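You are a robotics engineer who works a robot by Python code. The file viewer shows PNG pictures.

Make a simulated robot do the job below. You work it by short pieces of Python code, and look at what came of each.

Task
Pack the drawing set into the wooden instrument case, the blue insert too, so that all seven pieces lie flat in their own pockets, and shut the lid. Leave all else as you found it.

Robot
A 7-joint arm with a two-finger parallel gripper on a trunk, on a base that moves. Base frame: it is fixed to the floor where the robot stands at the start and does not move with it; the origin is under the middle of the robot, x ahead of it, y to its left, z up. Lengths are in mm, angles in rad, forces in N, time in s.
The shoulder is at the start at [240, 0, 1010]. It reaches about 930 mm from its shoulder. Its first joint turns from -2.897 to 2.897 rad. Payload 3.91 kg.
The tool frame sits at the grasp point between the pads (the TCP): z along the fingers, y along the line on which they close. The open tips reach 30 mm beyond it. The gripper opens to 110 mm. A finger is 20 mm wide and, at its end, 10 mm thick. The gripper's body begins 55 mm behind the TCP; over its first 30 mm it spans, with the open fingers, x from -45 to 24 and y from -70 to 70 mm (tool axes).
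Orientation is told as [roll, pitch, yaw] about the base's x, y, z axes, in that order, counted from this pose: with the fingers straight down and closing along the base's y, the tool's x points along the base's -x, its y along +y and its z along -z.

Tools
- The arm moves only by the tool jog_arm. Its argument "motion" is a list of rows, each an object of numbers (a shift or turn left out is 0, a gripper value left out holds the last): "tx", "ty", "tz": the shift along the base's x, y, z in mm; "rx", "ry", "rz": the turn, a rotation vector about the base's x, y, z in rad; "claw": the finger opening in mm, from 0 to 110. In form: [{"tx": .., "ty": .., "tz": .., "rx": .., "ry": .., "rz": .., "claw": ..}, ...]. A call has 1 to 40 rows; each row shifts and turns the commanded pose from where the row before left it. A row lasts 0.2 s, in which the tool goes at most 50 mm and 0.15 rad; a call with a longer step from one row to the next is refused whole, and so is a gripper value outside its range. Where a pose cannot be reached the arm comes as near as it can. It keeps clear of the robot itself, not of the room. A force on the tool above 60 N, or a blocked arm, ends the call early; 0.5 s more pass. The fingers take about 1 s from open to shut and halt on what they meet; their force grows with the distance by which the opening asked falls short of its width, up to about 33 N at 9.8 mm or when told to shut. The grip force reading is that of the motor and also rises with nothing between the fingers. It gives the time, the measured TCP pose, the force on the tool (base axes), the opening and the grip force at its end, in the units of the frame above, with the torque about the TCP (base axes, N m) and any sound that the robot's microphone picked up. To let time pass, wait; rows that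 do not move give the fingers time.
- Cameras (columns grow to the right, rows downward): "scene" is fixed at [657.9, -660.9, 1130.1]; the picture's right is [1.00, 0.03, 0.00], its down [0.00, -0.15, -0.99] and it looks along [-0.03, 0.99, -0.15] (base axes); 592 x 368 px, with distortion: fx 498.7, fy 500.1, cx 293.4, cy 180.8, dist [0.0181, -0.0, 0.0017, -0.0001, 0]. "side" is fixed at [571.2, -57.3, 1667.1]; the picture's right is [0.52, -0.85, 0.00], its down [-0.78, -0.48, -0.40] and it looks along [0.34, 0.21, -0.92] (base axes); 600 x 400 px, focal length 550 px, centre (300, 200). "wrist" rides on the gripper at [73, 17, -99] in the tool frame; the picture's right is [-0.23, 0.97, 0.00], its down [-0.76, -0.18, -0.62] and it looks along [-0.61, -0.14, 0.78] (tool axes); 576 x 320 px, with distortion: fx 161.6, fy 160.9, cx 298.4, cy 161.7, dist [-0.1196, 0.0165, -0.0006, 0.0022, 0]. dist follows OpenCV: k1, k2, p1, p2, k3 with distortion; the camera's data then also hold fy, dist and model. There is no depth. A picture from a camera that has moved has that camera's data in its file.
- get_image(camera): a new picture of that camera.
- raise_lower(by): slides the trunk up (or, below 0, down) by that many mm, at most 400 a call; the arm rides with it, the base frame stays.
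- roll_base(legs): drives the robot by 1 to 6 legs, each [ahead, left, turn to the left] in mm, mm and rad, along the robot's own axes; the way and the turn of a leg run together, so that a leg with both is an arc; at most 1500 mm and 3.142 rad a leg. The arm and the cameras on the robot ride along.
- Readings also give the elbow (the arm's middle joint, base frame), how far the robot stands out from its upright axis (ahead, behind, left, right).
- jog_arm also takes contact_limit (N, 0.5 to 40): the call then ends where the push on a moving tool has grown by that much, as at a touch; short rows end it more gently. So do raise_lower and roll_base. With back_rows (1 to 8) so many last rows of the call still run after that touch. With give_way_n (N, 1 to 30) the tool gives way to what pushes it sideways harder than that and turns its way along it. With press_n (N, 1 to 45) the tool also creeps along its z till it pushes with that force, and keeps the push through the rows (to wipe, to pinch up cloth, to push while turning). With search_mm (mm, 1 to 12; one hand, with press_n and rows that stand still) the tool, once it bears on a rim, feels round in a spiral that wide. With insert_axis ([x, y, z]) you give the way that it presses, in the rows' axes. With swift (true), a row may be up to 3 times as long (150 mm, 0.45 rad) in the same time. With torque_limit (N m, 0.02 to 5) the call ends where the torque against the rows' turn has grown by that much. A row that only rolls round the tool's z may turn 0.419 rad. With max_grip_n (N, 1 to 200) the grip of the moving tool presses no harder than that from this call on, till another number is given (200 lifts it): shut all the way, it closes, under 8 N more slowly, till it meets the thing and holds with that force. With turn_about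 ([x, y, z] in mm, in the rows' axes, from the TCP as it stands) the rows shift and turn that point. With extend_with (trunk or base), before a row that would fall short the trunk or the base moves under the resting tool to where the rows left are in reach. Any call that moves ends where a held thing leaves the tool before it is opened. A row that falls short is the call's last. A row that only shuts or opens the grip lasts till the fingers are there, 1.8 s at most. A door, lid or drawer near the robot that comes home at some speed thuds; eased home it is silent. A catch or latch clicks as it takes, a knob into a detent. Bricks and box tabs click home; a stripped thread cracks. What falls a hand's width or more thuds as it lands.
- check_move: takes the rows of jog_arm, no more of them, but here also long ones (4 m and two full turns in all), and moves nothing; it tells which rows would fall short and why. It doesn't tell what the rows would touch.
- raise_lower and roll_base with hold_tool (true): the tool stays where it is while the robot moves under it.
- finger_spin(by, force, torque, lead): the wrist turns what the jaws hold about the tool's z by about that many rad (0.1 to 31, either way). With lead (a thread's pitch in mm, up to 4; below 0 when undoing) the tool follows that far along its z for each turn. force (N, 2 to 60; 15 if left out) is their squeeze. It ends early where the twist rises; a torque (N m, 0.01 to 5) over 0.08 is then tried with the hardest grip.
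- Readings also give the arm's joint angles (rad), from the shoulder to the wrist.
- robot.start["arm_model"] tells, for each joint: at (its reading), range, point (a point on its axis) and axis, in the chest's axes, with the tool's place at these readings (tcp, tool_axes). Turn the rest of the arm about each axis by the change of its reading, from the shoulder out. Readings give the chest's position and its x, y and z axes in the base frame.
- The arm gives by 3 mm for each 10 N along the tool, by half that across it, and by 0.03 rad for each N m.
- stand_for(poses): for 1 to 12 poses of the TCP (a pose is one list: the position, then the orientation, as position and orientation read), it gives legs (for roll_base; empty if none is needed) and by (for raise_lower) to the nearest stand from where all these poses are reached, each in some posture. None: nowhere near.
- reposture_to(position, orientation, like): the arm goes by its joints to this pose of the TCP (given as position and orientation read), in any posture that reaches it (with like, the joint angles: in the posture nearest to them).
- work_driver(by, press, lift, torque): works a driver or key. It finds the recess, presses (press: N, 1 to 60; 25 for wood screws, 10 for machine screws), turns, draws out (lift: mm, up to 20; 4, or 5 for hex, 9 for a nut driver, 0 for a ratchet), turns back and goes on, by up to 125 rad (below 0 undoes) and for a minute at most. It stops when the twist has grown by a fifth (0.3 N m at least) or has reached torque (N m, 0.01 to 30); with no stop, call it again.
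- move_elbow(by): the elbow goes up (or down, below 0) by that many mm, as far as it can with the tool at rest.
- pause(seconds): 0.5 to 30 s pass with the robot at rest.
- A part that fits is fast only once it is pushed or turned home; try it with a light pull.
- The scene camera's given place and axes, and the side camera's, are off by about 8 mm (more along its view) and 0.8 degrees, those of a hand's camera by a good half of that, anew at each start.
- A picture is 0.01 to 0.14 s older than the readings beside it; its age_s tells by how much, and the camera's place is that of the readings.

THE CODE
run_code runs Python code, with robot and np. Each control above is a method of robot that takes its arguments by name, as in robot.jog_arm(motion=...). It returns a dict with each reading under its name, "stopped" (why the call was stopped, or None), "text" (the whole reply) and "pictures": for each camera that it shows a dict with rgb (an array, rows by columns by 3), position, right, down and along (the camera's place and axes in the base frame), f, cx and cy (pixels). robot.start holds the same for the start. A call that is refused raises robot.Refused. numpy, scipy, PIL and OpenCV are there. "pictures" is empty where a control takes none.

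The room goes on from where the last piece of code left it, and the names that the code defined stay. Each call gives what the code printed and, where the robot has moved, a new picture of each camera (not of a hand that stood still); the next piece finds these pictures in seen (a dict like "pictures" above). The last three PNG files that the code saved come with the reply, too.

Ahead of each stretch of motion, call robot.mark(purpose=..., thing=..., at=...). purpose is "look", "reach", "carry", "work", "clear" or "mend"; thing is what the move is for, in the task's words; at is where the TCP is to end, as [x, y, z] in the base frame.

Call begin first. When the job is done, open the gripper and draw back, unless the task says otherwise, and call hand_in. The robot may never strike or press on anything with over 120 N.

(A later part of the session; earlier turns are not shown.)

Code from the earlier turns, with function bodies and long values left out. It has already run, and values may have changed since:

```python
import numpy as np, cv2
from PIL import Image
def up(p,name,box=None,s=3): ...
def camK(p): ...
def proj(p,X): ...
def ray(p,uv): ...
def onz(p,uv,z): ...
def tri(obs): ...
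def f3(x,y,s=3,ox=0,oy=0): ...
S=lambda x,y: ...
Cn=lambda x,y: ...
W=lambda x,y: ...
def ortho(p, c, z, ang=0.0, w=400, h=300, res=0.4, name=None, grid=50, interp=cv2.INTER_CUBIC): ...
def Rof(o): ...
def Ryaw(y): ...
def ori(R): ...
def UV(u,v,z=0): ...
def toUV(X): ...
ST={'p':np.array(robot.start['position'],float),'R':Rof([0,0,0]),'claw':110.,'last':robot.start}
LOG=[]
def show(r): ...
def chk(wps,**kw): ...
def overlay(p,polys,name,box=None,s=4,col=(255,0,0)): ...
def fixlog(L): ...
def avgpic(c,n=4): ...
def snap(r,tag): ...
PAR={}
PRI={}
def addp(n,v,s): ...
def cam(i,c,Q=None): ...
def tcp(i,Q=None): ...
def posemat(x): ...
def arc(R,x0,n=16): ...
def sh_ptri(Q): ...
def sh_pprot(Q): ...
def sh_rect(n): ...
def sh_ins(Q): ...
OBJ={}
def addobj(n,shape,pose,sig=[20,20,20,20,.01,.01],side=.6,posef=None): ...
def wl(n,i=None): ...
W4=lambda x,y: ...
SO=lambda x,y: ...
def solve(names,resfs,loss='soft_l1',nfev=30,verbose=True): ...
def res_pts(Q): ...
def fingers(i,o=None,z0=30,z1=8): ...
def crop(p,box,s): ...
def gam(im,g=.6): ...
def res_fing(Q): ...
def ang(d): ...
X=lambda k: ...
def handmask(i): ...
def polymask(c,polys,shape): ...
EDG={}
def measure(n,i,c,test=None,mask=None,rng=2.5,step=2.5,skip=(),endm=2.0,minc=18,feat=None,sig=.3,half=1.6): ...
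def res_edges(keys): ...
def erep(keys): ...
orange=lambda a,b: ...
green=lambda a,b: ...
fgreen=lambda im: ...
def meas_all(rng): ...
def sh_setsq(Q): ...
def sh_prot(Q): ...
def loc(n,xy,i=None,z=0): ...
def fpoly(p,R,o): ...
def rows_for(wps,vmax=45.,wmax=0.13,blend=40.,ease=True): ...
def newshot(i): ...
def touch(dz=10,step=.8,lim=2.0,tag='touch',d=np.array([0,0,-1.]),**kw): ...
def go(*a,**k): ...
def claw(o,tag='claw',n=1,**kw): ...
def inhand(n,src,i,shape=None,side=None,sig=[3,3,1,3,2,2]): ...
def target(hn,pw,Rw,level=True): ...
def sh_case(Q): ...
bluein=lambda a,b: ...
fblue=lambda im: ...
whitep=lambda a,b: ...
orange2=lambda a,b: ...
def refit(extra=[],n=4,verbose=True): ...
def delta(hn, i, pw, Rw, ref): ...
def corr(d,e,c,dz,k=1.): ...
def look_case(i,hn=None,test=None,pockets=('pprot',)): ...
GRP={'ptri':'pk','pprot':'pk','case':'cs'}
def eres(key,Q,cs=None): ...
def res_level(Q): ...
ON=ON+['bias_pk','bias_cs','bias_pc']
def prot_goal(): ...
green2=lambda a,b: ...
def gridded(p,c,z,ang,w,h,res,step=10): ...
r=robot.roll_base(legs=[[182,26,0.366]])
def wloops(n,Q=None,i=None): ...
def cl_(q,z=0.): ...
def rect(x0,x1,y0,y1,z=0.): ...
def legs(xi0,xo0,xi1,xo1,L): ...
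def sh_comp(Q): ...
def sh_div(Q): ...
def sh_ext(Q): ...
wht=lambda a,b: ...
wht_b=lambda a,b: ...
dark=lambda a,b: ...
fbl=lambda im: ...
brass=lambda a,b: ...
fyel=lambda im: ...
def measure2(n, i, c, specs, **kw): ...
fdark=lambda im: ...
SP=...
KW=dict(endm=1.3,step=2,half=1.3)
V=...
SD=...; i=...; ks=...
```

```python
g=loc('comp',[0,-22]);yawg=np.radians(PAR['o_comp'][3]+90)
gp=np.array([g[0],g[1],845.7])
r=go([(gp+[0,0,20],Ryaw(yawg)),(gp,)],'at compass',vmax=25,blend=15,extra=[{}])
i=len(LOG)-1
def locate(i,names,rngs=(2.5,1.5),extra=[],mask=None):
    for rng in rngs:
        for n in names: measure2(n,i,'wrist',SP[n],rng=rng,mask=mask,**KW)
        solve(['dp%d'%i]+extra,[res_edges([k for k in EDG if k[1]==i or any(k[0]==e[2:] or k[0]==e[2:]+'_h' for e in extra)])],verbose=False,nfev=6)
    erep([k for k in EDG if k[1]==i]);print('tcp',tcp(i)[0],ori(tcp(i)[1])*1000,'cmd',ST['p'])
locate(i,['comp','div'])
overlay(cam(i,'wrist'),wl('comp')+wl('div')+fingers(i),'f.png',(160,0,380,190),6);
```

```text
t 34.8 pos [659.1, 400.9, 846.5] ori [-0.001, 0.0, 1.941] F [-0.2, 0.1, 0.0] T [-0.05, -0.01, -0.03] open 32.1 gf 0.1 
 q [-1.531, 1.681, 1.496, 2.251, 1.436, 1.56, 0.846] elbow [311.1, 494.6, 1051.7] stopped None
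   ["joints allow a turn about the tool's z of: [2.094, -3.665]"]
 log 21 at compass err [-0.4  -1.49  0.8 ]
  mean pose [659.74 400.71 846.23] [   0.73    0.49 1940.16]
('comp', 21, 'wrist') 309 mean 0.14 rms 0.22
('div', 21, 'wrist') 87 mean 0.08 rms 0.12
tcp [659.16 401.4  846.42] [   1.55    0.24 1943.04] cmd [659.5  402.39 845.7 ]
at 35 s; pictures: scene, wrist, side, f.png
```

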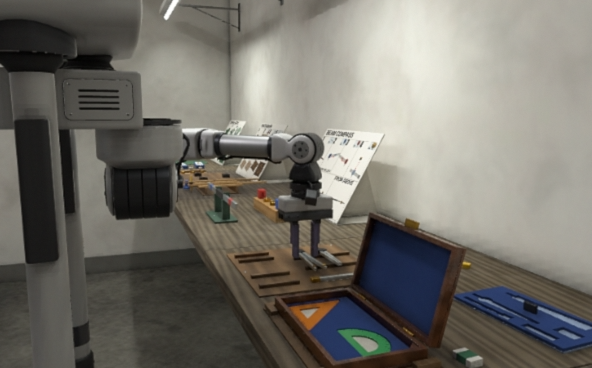

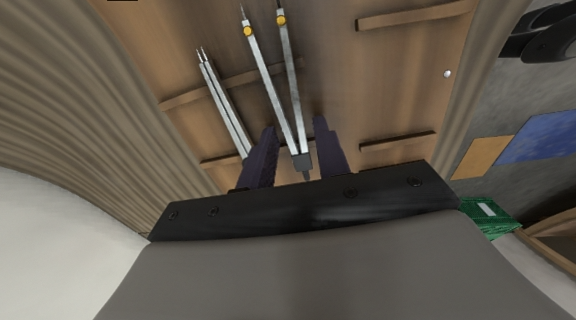

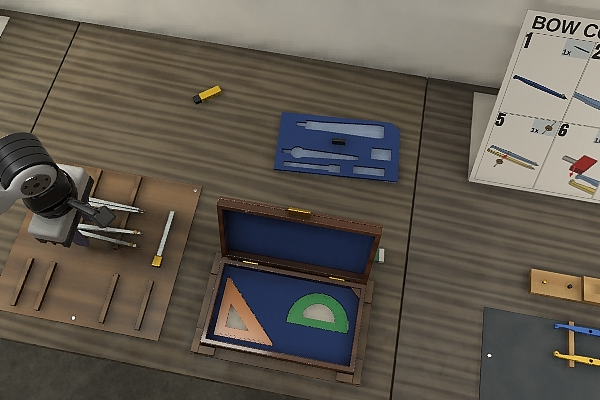

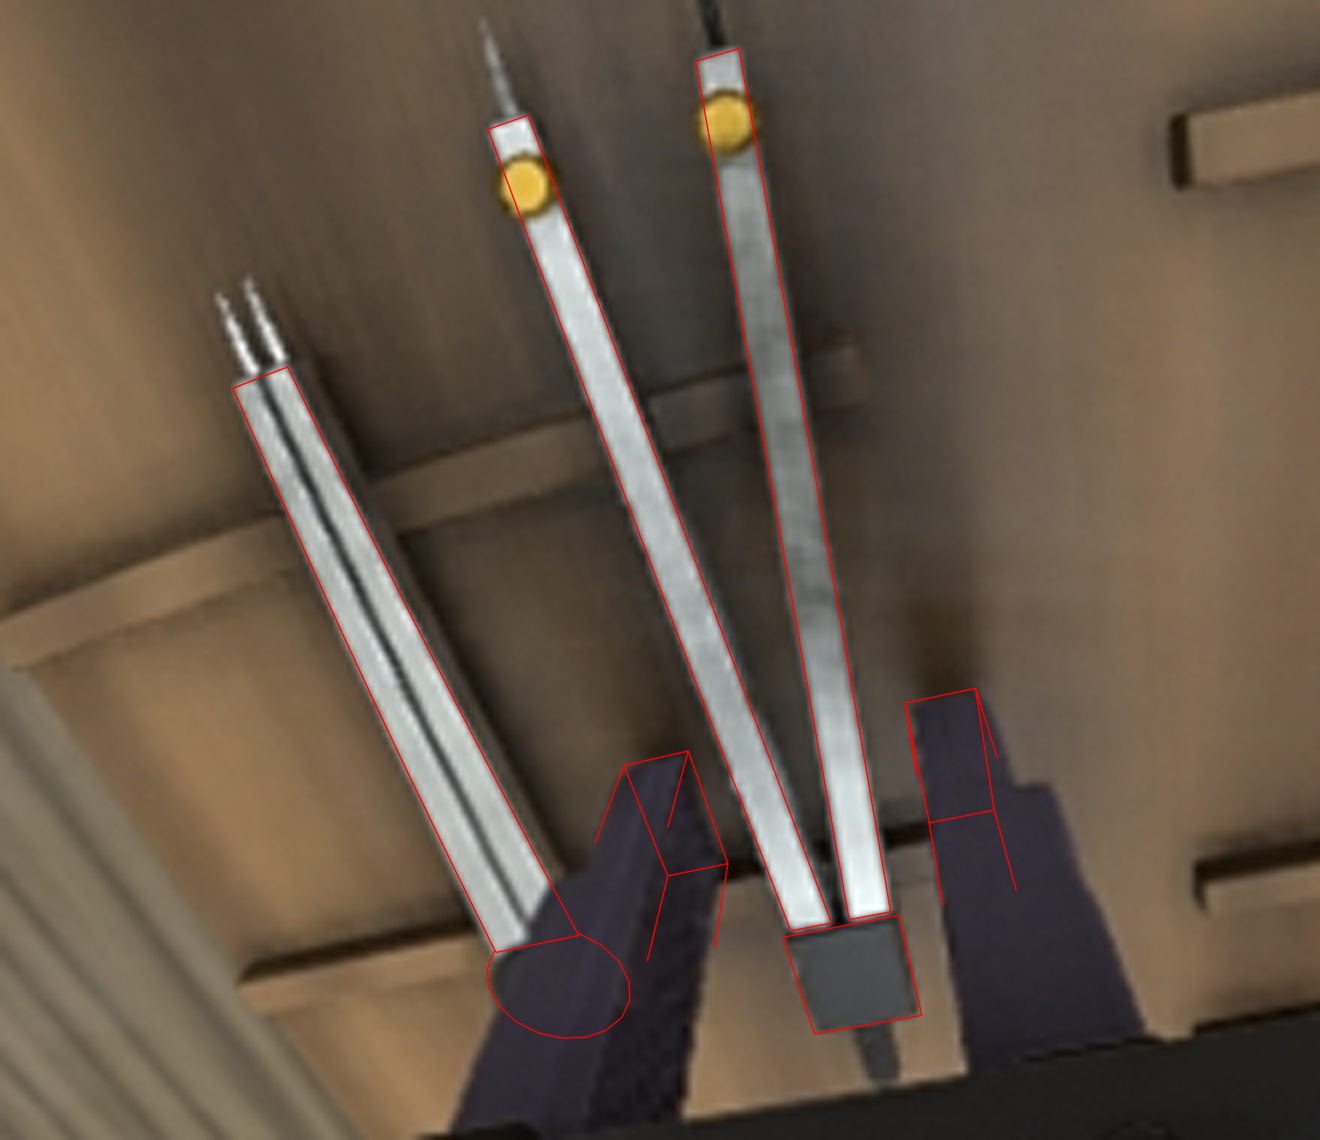

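```python
ST['p']=ST['p']+[0,0,-.7]
r=robot.jog_arm(motion=[{'tz':-.7},{'claw':0.},{}],max_grip_n=20);show(r);ST['claw']=0.;i=snap(r,'grip compass');newshot(i)
locate(i,['div'])
inhand('comp','comp',i,sig=[1,1.5,.5,2,.5,.5]);SP['comp_h']=SP['comp']
for rng in(2.5,1.5):
    measure2('comp_h',i,'wrist',SP['comp'],rng=rng,**KW);solve(['h_comp'],[res_edges([('comp_h',i,'wrist')])],verbose=False)
erep([('comp_h',i,'wrist')]);print(PRI['h_comp'][0],PAR['h_comp'])
# insert model
def sym(prof,cx): # profile (halfwidth,y) from +y to -y -> hole loop (clockwise)
    prof=np.array(prof,float);q=np.vstack([prof,(prof*[-1,1])[::-1]])+[cx,0];return cl_(q)
def sh_pk(Q):
    t=Q['t_pk'][0];out=[]
    cx,y1,y2,y3,ws,wh,wt=Q['k_comp'];out.append(sym([[ws,y1],[ws,y2],[wh,y2],[wh,y2-23],[wh-.6,y2-23.01],[wt,y3+11],[wt-1,y3]],cx))
    cx,y1,cy,R,ws,w1,w2,y3=Q['k_div'];a=np.linspace(np.arccos(ws/R),-np.arccos(w1/R),5);out.append(sym([[ws,y1]]+[[R*np.cos(b),cy+R*np.sin(b)] for b in a]+[[w2,y3]],cx))
    cx,y1,y2,y3,w,wh=Q['k_ext'];out.append(sym([[w,y1],[w,y2],[wh,y2],[wh,y3]],cx))
    for n in('k_tube','k_er'):
        cx,cy,hw,hl=Q[n];out.append(sym([[hw,cy+hl],[hw,cy-hl]],cx))
    return [(l,t) for l in out]
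addp('t_pk',[5],[1.5]);addp('k_comp',[38,80.2,63.2,-80.8,3.8,9.8,15],2);addp('k_div',[-21.5,100,71.7,12.3,3.8,8.6,4,-37.8],2);addp('k_ext',[-46.3,93.7,12.7,-7.3,4.5,7.6],2)
addp('k_tube',[-44.4,-58,8.2,27.8],2);addp('k_er',[-8.5,-78,12,17.8],2);addp('s_ins',[118.5,218.5,15,6],[2,2,3,2])
a25=np.radians(25);c0=np.array([1022,133])+2.3*np.array([np.cos(a25),np.sin(a25)])-1.2*np.array([-np.sin(a25),np.cos(a25)])
addobj('ins',sh_ins,[*c0,805.5,25.55,0,0],side=0);addobj('pk',sh_pk,None,side=1,posef=lambda Q,i:posemat(Q['o_ins']));GRP['pk']='pk'
lightfloor=lambda a,b:a[2]>a[0]+8 and b.mean()>a.mean()+14 and b[2]>=b[0]-3
blueout=lambda a,b:a[2]>a[0]+20 and (a[2]-a[0])>(b[2]-b[0])+15
SP['pk']=[([0,1,2,3,4],lightfloor,lambda im:im[...,:2],[])];SP['ins']=[([0],blueout,lambda im:np.dstack([im[...,2],im[...,2]-im[...,0]]),[])]
KN=['t_pk','k_comp','k_div','k_ext','k_tube','k_er','s_ins']
for rng in(2,1.3):
    for i_,c in[(0,'side'),(0,'scene')]:
        measure2('pk',i_,c,SP['pk'],rng=rng,sig=.4,minc=14,**KW);measure2('ins',i_,c,SP['ins'],rng=rng,sig=.4,**KW)
    ks=[k for k in EDG if k[0] in('pk','ins')];SD=solve(['o_ins']+KN,[res_edges(ks)],nfev=6)
erep(ks)
for n in SD: print(n,PAR[n],SD[n])
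Image.fromarray(np.vstack([overlay(cam(0,'side'),wl('ins')+wl('pk'),None,(265,105,410,190),11),overlay(cam(0,'scene'),wl('ins')+wl('pk'),None,(447,280,592,356),11)])).save('f.png')
```

```text
t 36.1 pos [660.6, 401.0, 846.0] ori [-0.001, 0.002, 1.941] F [-0.1, 0.1, -0.2] T [-0.01, 0.0, 0.04] open 19.0 gf 18.8 
 q [-1.531, 1.679, 1.499, 2.251, 1.44, 1.559, 0.846] elbow [311.1, 494.6, 1051.7] stopped None
   ['mean force: [0.47, 0.16, 0.81]', "joints allow a turn about the tool's z of: [2.094, -3.84]"]
('div', 22, 'wrist') 96 mean 0.05 rms 0.11
tcp [658.8  401.52 845.85] [   0.99    3.34 1942.72] cmd [659.5  402.39 845.  ]
('comp_h', 22, 'wrist') 252 mean 0.11 rms 0.24
[ 22.65  -1.09 -26.18 -90.25   0.23  -0.44] [ 22.81  -0.05 -25.83 -90.46  -0.36  -0.11]
cost 369.2163142896548 790 it 5
cost 143.4196955342747 818 it 2
('pk', 0, 'side') 278 mean -0.02 rms 0.14
('ins', 0, 'side') 173 mean 0.06 rms 0.16
('pk', 0, 'scene') 191 mean 0.06 rms 0.17
('ins', 0, 'scene') 136 mean -0.17 rms 0.19
o_ins [1022.57  132.28  809.09   25.45    0.     -0.  ] [0.09 0.1  0.07 0.05 0.01 0.01]
t_pk [3.8] [0.13]
k_comp [ 37.36  78.29  62.58 -80.59   3.98   9.4   14.22] [0.13 0.73 0.46 0.35 0.3  0.17 0.18]
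k_div [-21.5  100.    70.84  12.08   3.63   8.34   3.92 -37.44] [0.14 2.   0.46 0.27 0.35 0.22 0.22 0.68]
k_ext [-46.45  92.09  12.7   -6.95   4.39   7.46] [0.15 0.7  2.   0.4  0.13 0.24]
k_tube [-44.57 -57.8    7.51  27.49] [0.17 0.3  0.14 0.29]
k_er [ -8.61 -78.04  11.32  17.59] [0.21 0.23 0.18 0.22]
s_ins [118.48 218.37  15.93   6.  ] [0.15 0.19 0.55 2.  ]
at 36 s; pictures: scene, wrist, side, f.png
```

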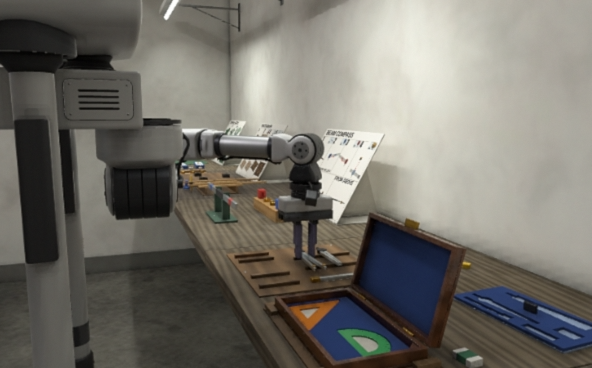

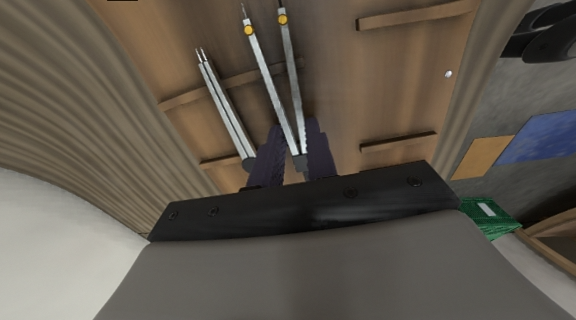

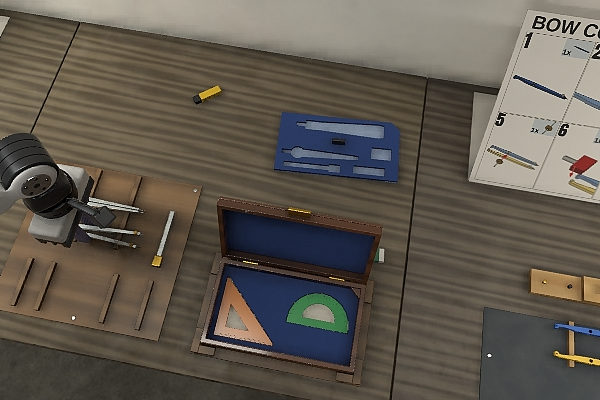

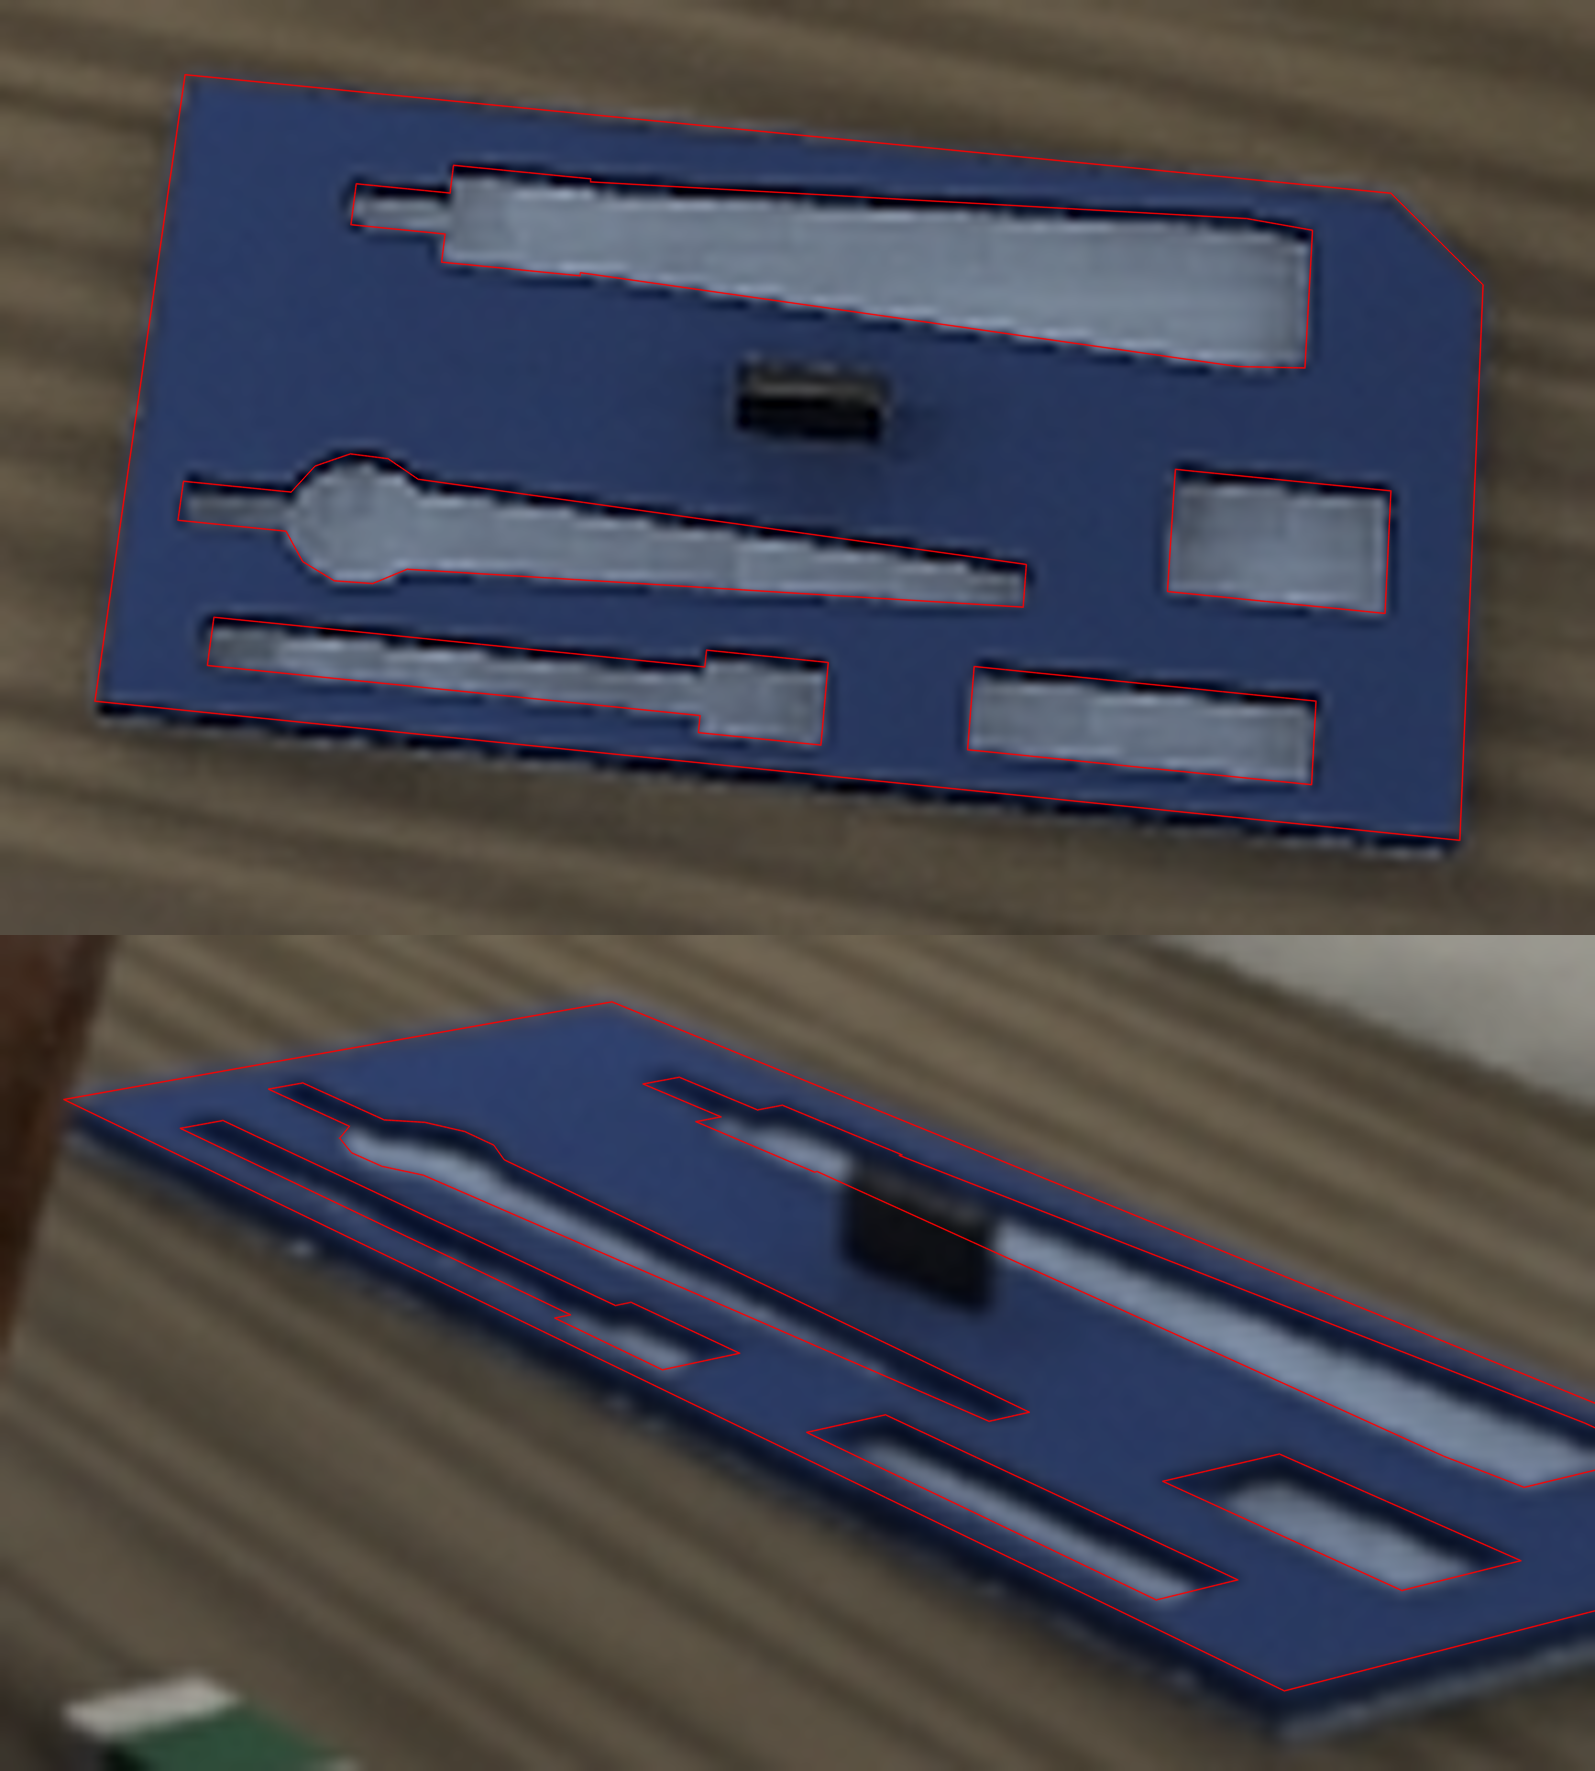

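```python
def comp_goal(): 
    k=PAR['k_comp'];return loc('ins',[k[0],k[2]-.9-21.9],z=7-5),posemat(PAR['o_ins'])[1]
pT,RT=target('comp',*comp_goal());print(pT,toUV(pT),ori(RT))
robot.mark(purpose='carry',thing='compass',at=pT.round(1).tolist())
p0=ST['p']
wp=[(p0+[0,0,40],),(UV(930,30,890),),(pT+UV(-22,-0,0)+[0,0,875-pT[2]],RT)]
chk(wp,blend=50)
r=go(wp,'near insert',blend=50,extra=[{}])
i=len(LOG)-1
Image.fromarray(gam(overlay(cam(i,'wrist'),wl('comp_h',i)+wl('ins')+wl('pk'),None,(190,0,420,190),7),.7)).save('f.png')
```

```text
[1049.14  163.72  836.92] [1038.21 -222.77  836.92] [0.   0.   2.02]
13 every row is in reach
t 39.8 pos [1028.5, 154.0, 876.7] ori [0.003, 0.001, 2.024] F [0.0, -0.4, 0.2] T [0.02, -0.03, 0.02] open 19.0 gf 18.6 
 q [-0.234, 1.737, 1.618, 1.166, 1.398, 1.592, 0.555] elbow [705.5, 316.4, 1070.3] stopped None
   ["joints allow a turn about the tool's z of: [2.443, -3.665]"]
 log 23 near insert err [-0.1  -1.84  1.7 ]
  mean pose [1027.47  153.66  876.43] [   2.63    1.71 2023.97]
at 40 s; pictures: scene, wrist, side, f.png
```

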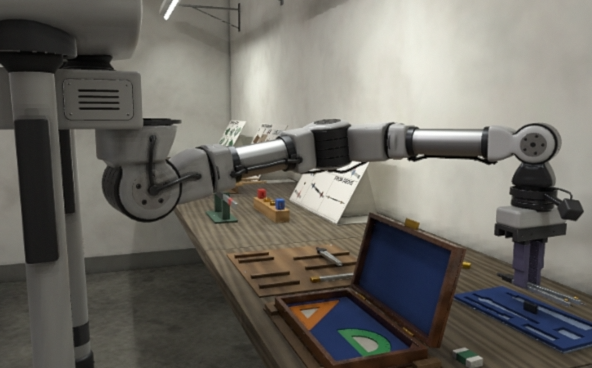

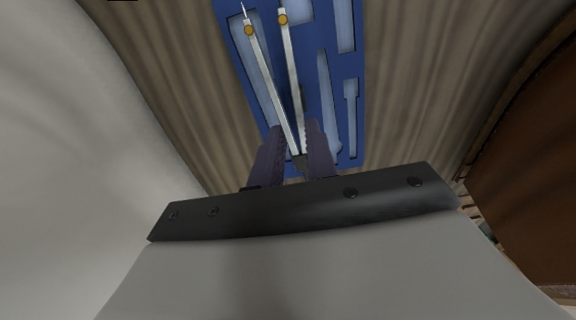

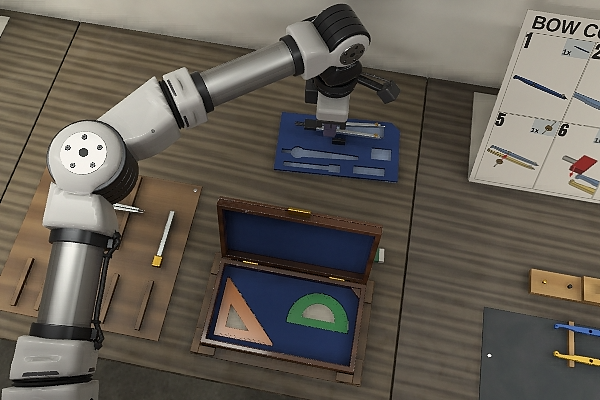

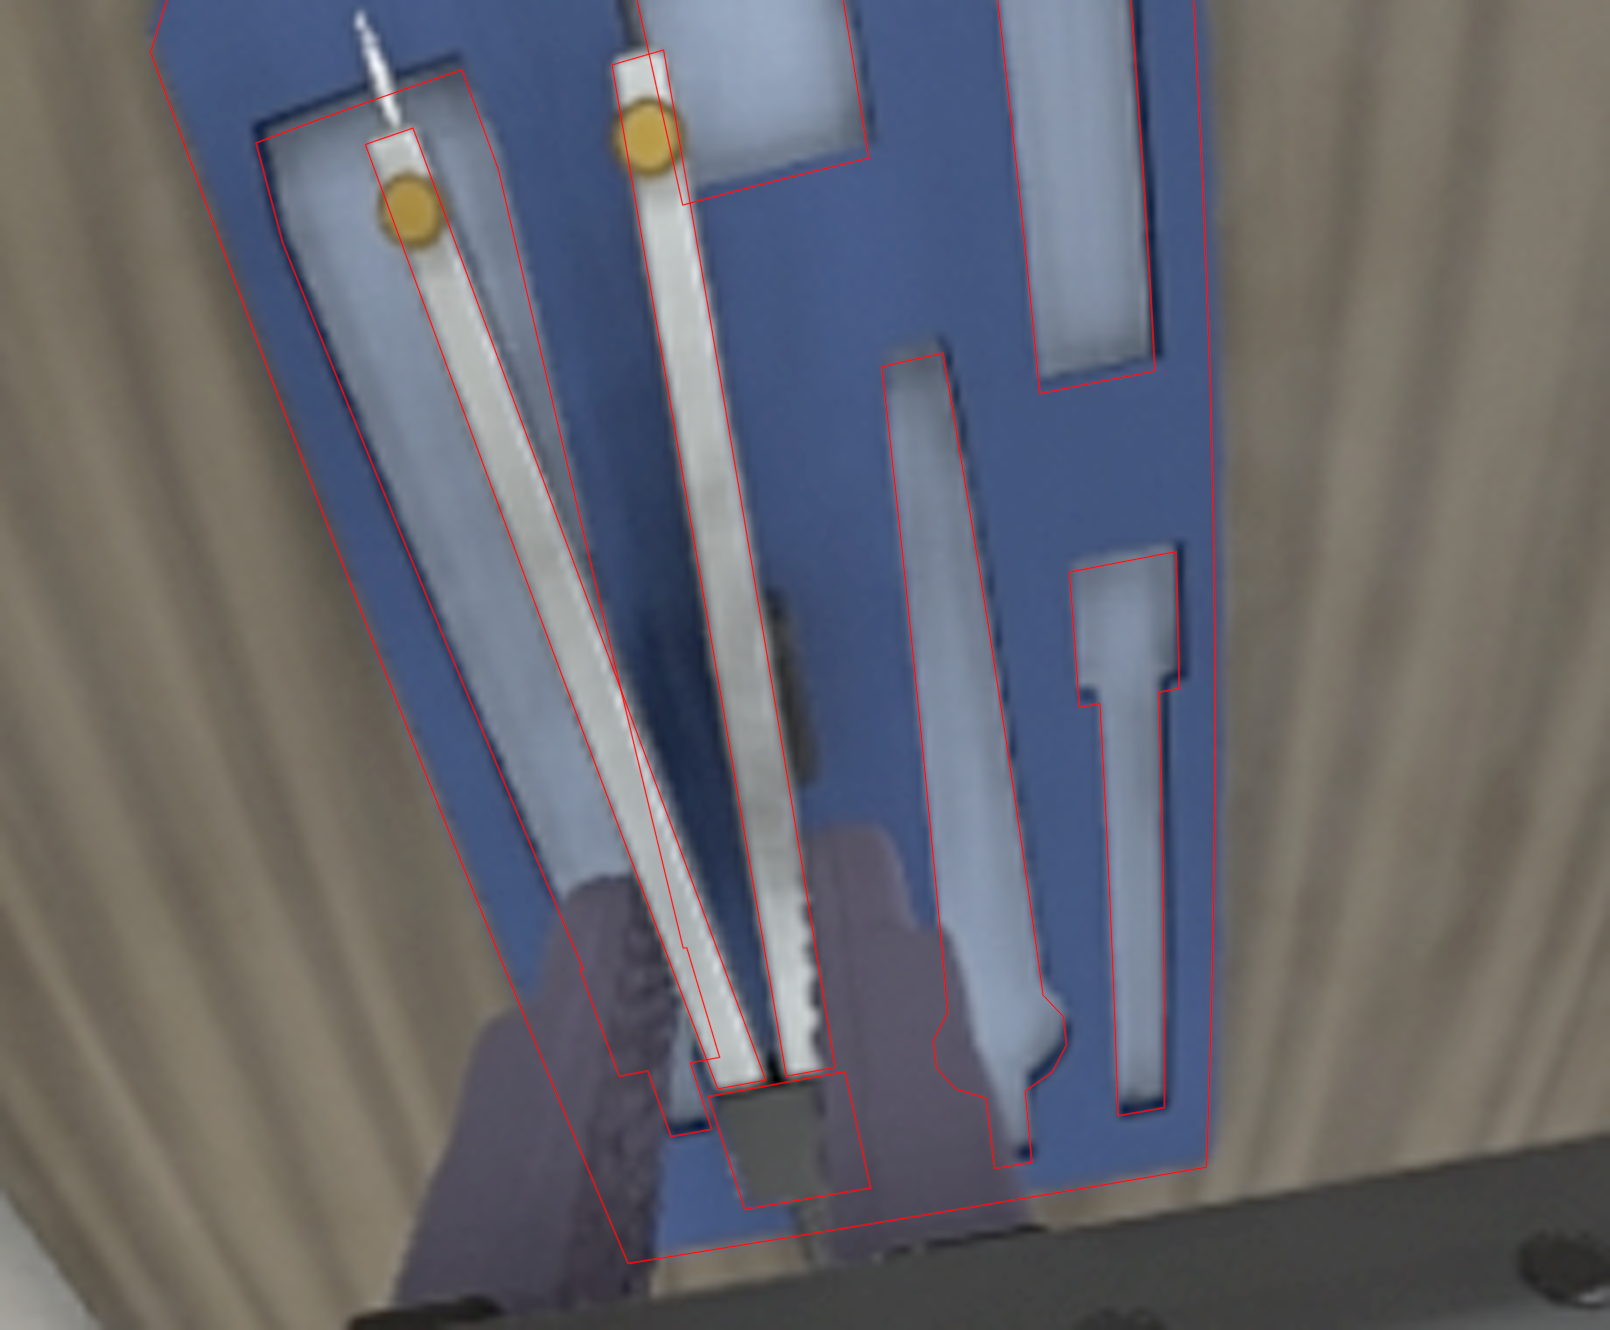

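```python
import time
def heldmask(i,hn,c='wrist'):
    cm=cam(i,c);ls=wl(hn+'_h',i);m=polymask(cm,ls,cm['rgb'].shape)
    m|=polymask(cm,[l-[0,0,7] for l in ls],cm['rgb'].shape);return m
def look_ins(i,hn=None,full=False,filled=[],rngs=(2.5,1.5),fit=[]):
    for rng in rngs:
        m=heldmask(i,hn) if hn else np.zeros((320,576),np.uint8)
        hd=[np.array([loc('ins',[x,y],z=z) for x,y in[(2,-13),(9,-13),(9,13),(2,13)]]) for z in(0,7,15)]
        m=m|polymask(cam(i,'wrist'),hd,(320,576))
        loops=[k for k in range(5) if k not in filled]
        measure2('pk',i,'wrist',[(loops,)+SP['pk'][0][1:]],rng=rng,mask=m,minc=14,**KW);measure2('ins',i,'wrist',SP['ins'],rng=rng,mask=m,**KW)
        if hn: measure2(hn+'_h',i,'wrist',SP[hn],rng=rng,**KW)
        ks=[k for k in EDG if k[1]==i or (hn and k[0]==hn+'_h') or (fit and k[0] in('pk','ins'))]
        solve(['dp%d'%i]+(['h_'+hn] if hn else [])+fit,[res_edges(ks)],verbose=False,nfev=6)
    erep([k for k in EDG if k[1]==i]);print('tcp',tcp(i)[0],ori(tcp(i)[1])*1000,'cmd',ST['p'],PAR.get('h_%s'%hn))
i=23
look_ins(i,'comp',fit=['o_ins']+KN)
t0=time.time()
ON=ON+[n for n in ['o_comp','s_comp','o_div','s_div','o_ext','s_ext','o_ins']+KN if n not in ON]
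SD=refit(['h_setsq','h_prot','h_comp'],n=2);print(time.time()-t0)
look_ins(i,'comp',fit=['o_ins']+KN,rngs=(1.3,))
for n in ['wrist','side','scene','dp23','bias_pk','bias_pc','o_comp','s_comp','h_comp','o_ins']+KN: print(n,PAR[n],SD[n])
Image.fromarray(gam(overlay(cam(i,'wrist'),wl('comp_h',i)+wl('ins')+wl('pk'),None,(190,0,420,190),7),.7)).save('f2.png')
```

```text
('pk', 23, 'wrist') 303 mean 0.00 rms 0.14
('ins', 23, 'wrist') 159 mean -0.00 rms 0.18
('comp_h', 23, 'wrist') 232 mean 0.17 rms 0.25
tcp [1027.27  155.01  876.03] [   1.51    1.07 2025.08] cmd [1028.6   155.84  875.  ] [ 22.79   0.01 -25.78 -90.46  -0.24   0.29]
cost 2186.828223531505 9961 it 1
61.01228642463684
('pk', 23, 'wrist') 303 mean -0.01 rms 0.13
('ins', 23, 'wrist') 161 mean -0.00 rms 0.17
('comp_h', 23, 'wrist') 230 mean 0.04 rms 0.24
tcp [1027.94  154.39  876.08] [   1.65    0.7  2024.74] cmd [1028.6   155.84  875.  ] [ 22.66  -0.15 -26.11 -90.5   -0.02   0.14]
wrist [-8.41  0.88 -1.12 -2.89 -4.85  0.11] [0.21 0.15 0.23 0.67 0.76 0.73]
side [ -3.28  -1.37   5.91  -5.26 -10.     0.96] [1.34 1.5  0.98 1.74 1.5  0.66]
scene [-0.4   5.56 -0.12 11.78 -5.32 -7.31] [0.78 0.76 0.84 0.75 0.81 0.85]
dp23 [ 0.47  0.73 -0.34  1.34 -0.44  0.77] [0.37 0.3  0.36 1.2  1.36 0.89]
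bias_pk [-0.12 -0.1  -0.21] [0.06 0.04 0.04]
bias_pc [0.24 0.08 0.21] [0.02 0.02 0.03]
o_comp [652.28 422.87 819.12  20.9    0.07  -0.15] [0.22 0.27 0.3  0.07 0.09 0.17]
s_comp [  1.71   7.98   9.4   13.52 109.1    9.14  21.7    1.28] [0.04 0.04 0.03 0.04 0.18 0.08 0.24 0.21]
h_comp [ 22.66  -0.15 -26.11 -90.5   -0.02   0.14] [0.23 0.11 0.29 0.06 0.22 0.46]
o_ins [1022.85  131.6   808.81   25.35   -0.     -0.  ] [0.38 0.34 0.38 0.06 0.01 0.01]
t_pk [4.67] [0.13]
k_comp [ 38.08  78.52  62.88 -80.46   4.26   9.77  14.63] [0.07 0.72 0.47 0.22 0.31 0.13 0.07]
k_div [-20.88 100.    71.07  12.26   3.84   8.46   4.1  -37.44] [0.06 2.   0.47 0.29 0.36 0.14 0.09 0.68]
k_ext [-46.01  93.43  12.71  -6.8    4.67   7.66] [0.09 0.38 2.   0.2  0.08 0.09]
k_tube [-44.   -57.96   7.71  27.41] [0.08 0.23 0.06 0.22]
k_er [ -7.95 -78.04  11.51  17.66] [0.15 0.2  0.15 0.18]
s_ins [118.14 218.09  15.59   6.  ] [0.19 0.27 0.55 2.  ]
at 40 s; pictures: f2.png
```

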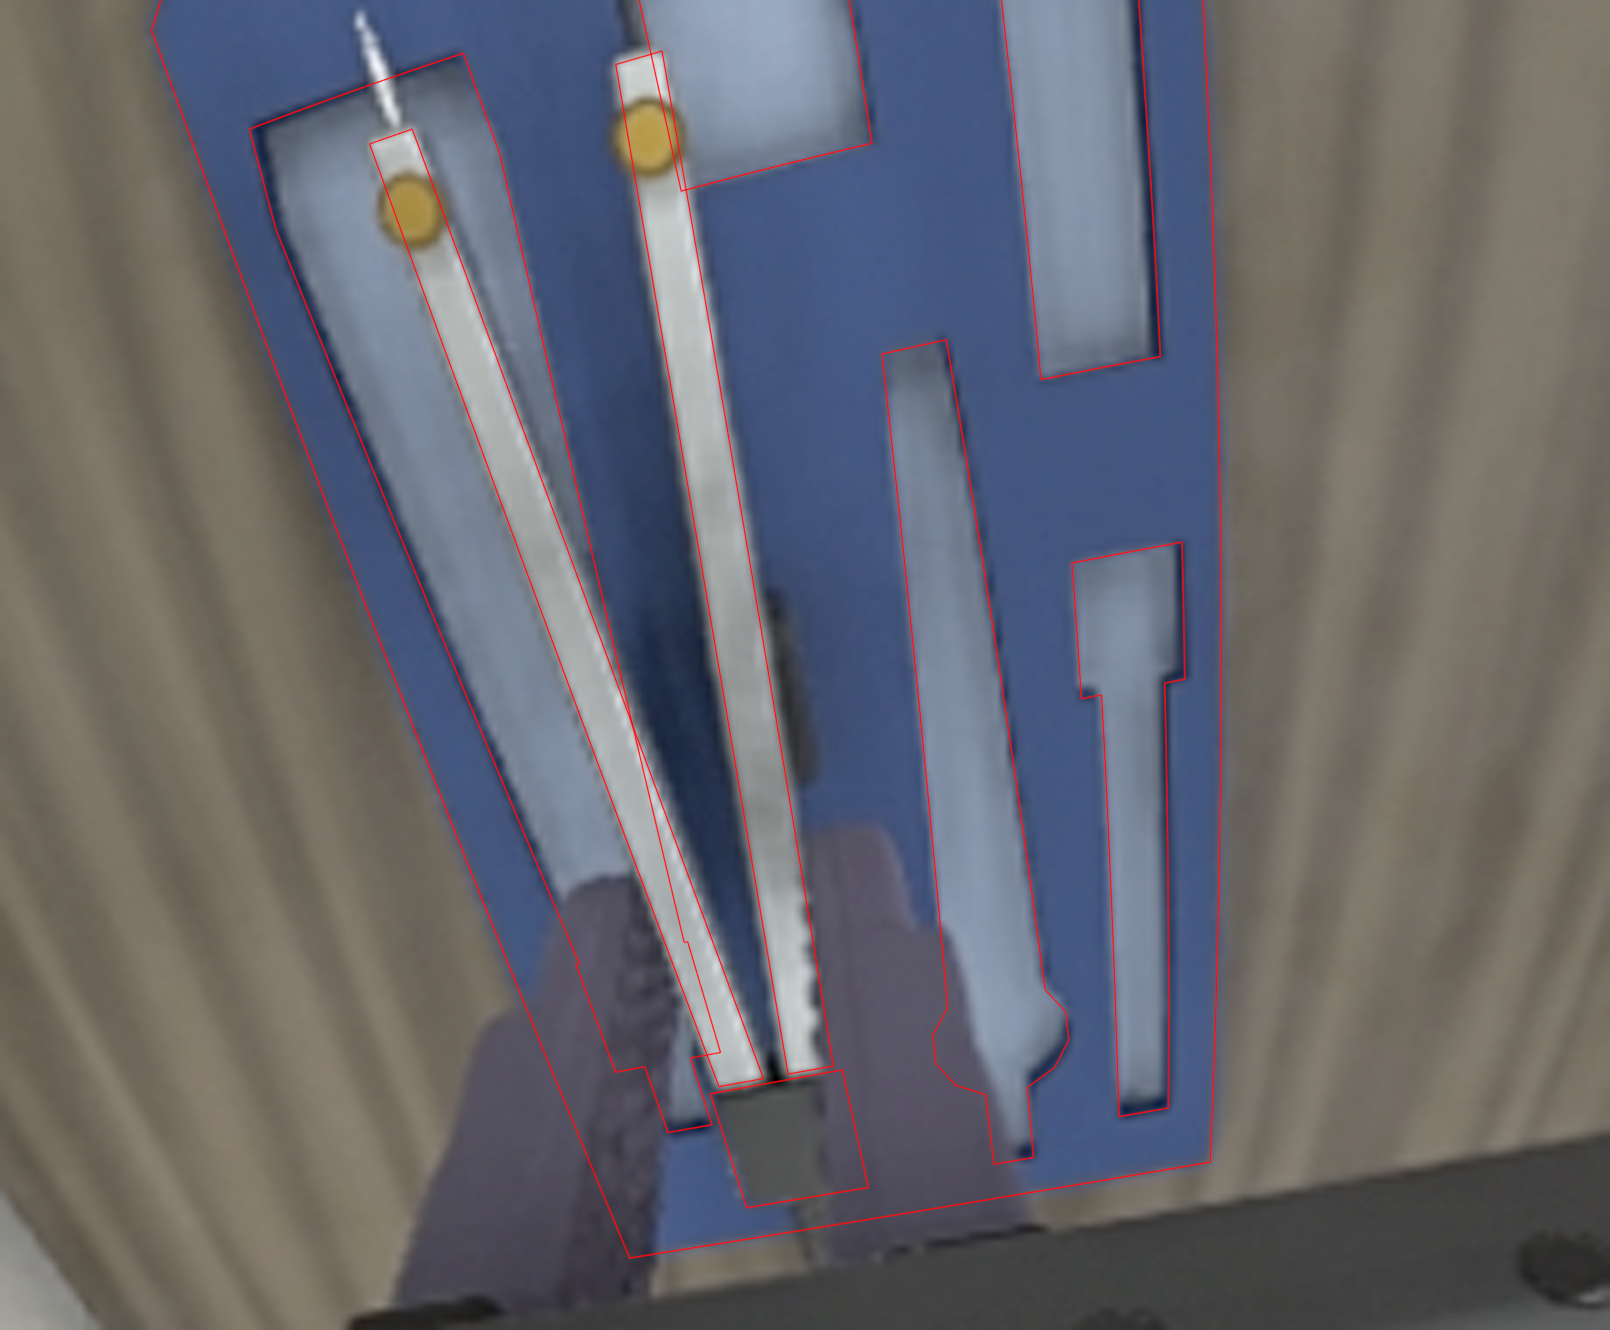

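```python
def toloc(n,X,i=None):
    p,R=OBJ[n]['posef'](PAR,i);return (np.array(X)-p)@R
zc=PAR['o_comp'][2]
print('needle',toloc('comp',onz(cam(21,'wrist'),f3(484,19,6,160,0),zc-3.5)),toloc('comp',onz(cam(20,'wrist'),[f3(595,208,7,180,0),f3(760,178,7,180,0)],zc-3.5)))
print('stem',toloc('comp',onz(cam(20,'wrist'),f3(897,1103,7,180,0),zc-.5)))
print('div needles',toloc('div',onz(cam(21,'wrist'),[f3(217,291,6,160,0),f3(246,276,6,160,0)],zc-3.5)))
def comp_goal(): return loc('ins',[38.,40.2],z=2),posemat(PAR['o_ins'])[1]
d,e,c=delta('comp',23,*comp_goal(),[0,-40])
r=go([corr(d,e,c,d[2]+20),corr(d,e,c,d[2]+8)],'over compass pocket',vmax=15,blend=8,extra=[{}])
i=len(LOG)-1
look_ins(i,'comp')
d,e,c=delta('comp',i,*comp_goal(),[0,-40])
Image.fromarray(np.hstack([gam(crop(LOG[i]['pics']['wrist'],(215,0,345,190),6),.7),gam(overlay(cam(i,'wrist'),wl('pk'),None,(215,0,345,190),6),.7)])).save('f.png')
Image.fromarray(np.vstack([gam(crop(LOG[i]['pics']['scene'],(470,265,592,335),12),.7),gam(crop(LOG[i]['pics']['side'],(278,105,400,150),12),.7)])).save('g.png')
```

```text
needle [  11.39 -119.42   -3.39] [[  11.2  -120.02   -3.39]
 [ -11.59 -117.9    -3.33]]
stem [ 0.05 38.72 -0.54]
div needles [[  2.32 -98.09  -3.37]
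 [ -1.97 -98.36  -3.36]]
delta at ref [ 21.78   9.37 -39.18] turn mrad [ 2.68 -3.35 -2.83]
t 40.9 pos [1052.1, 164.4, 842.1] ori [0.003, 0.001, 2.022] F [-0.5, -0.4, -0.9] T [-0.02, -0.01, 0.01] open 19.0 gf 18.9 
 q [-0.18, 1.684, 1.653, 1.037, 1.429, 1.559, 0.635] elbow [716.1, 300.1, 1046.1] stopped None
   ["joints allow a turn about the tool's z of: [2.269, -3.665]"]
 log 24 over compass pocket err [ 1.67 -0.82 -1.72]
  mean pose [1051.09  164.34  842.31] [   2.51    2.64 2022.67]
('pk', 24, 'wrist') 281 mean 0.10 rms 0.17
('ins', 24, 'wrist') 179 mean 0.05 rms 0.14
('comp_h', 24, 'wrist') 232 mean -0.07 rms 0.13
tcp [1051.31  164.3   844.39] [   2.76    1.37 2023.74] cmd [1050.43  165.22  843.82] [ 22.67  -0.14 -26.15 -90.52  -0.12  -0.09]
delta at ref [-1.54 -0.51 -7.53] turn mrad [ 3.63  0.46 -1.49]
at 41 s; pictures: scene, wrist, side, f.png, g.png
```

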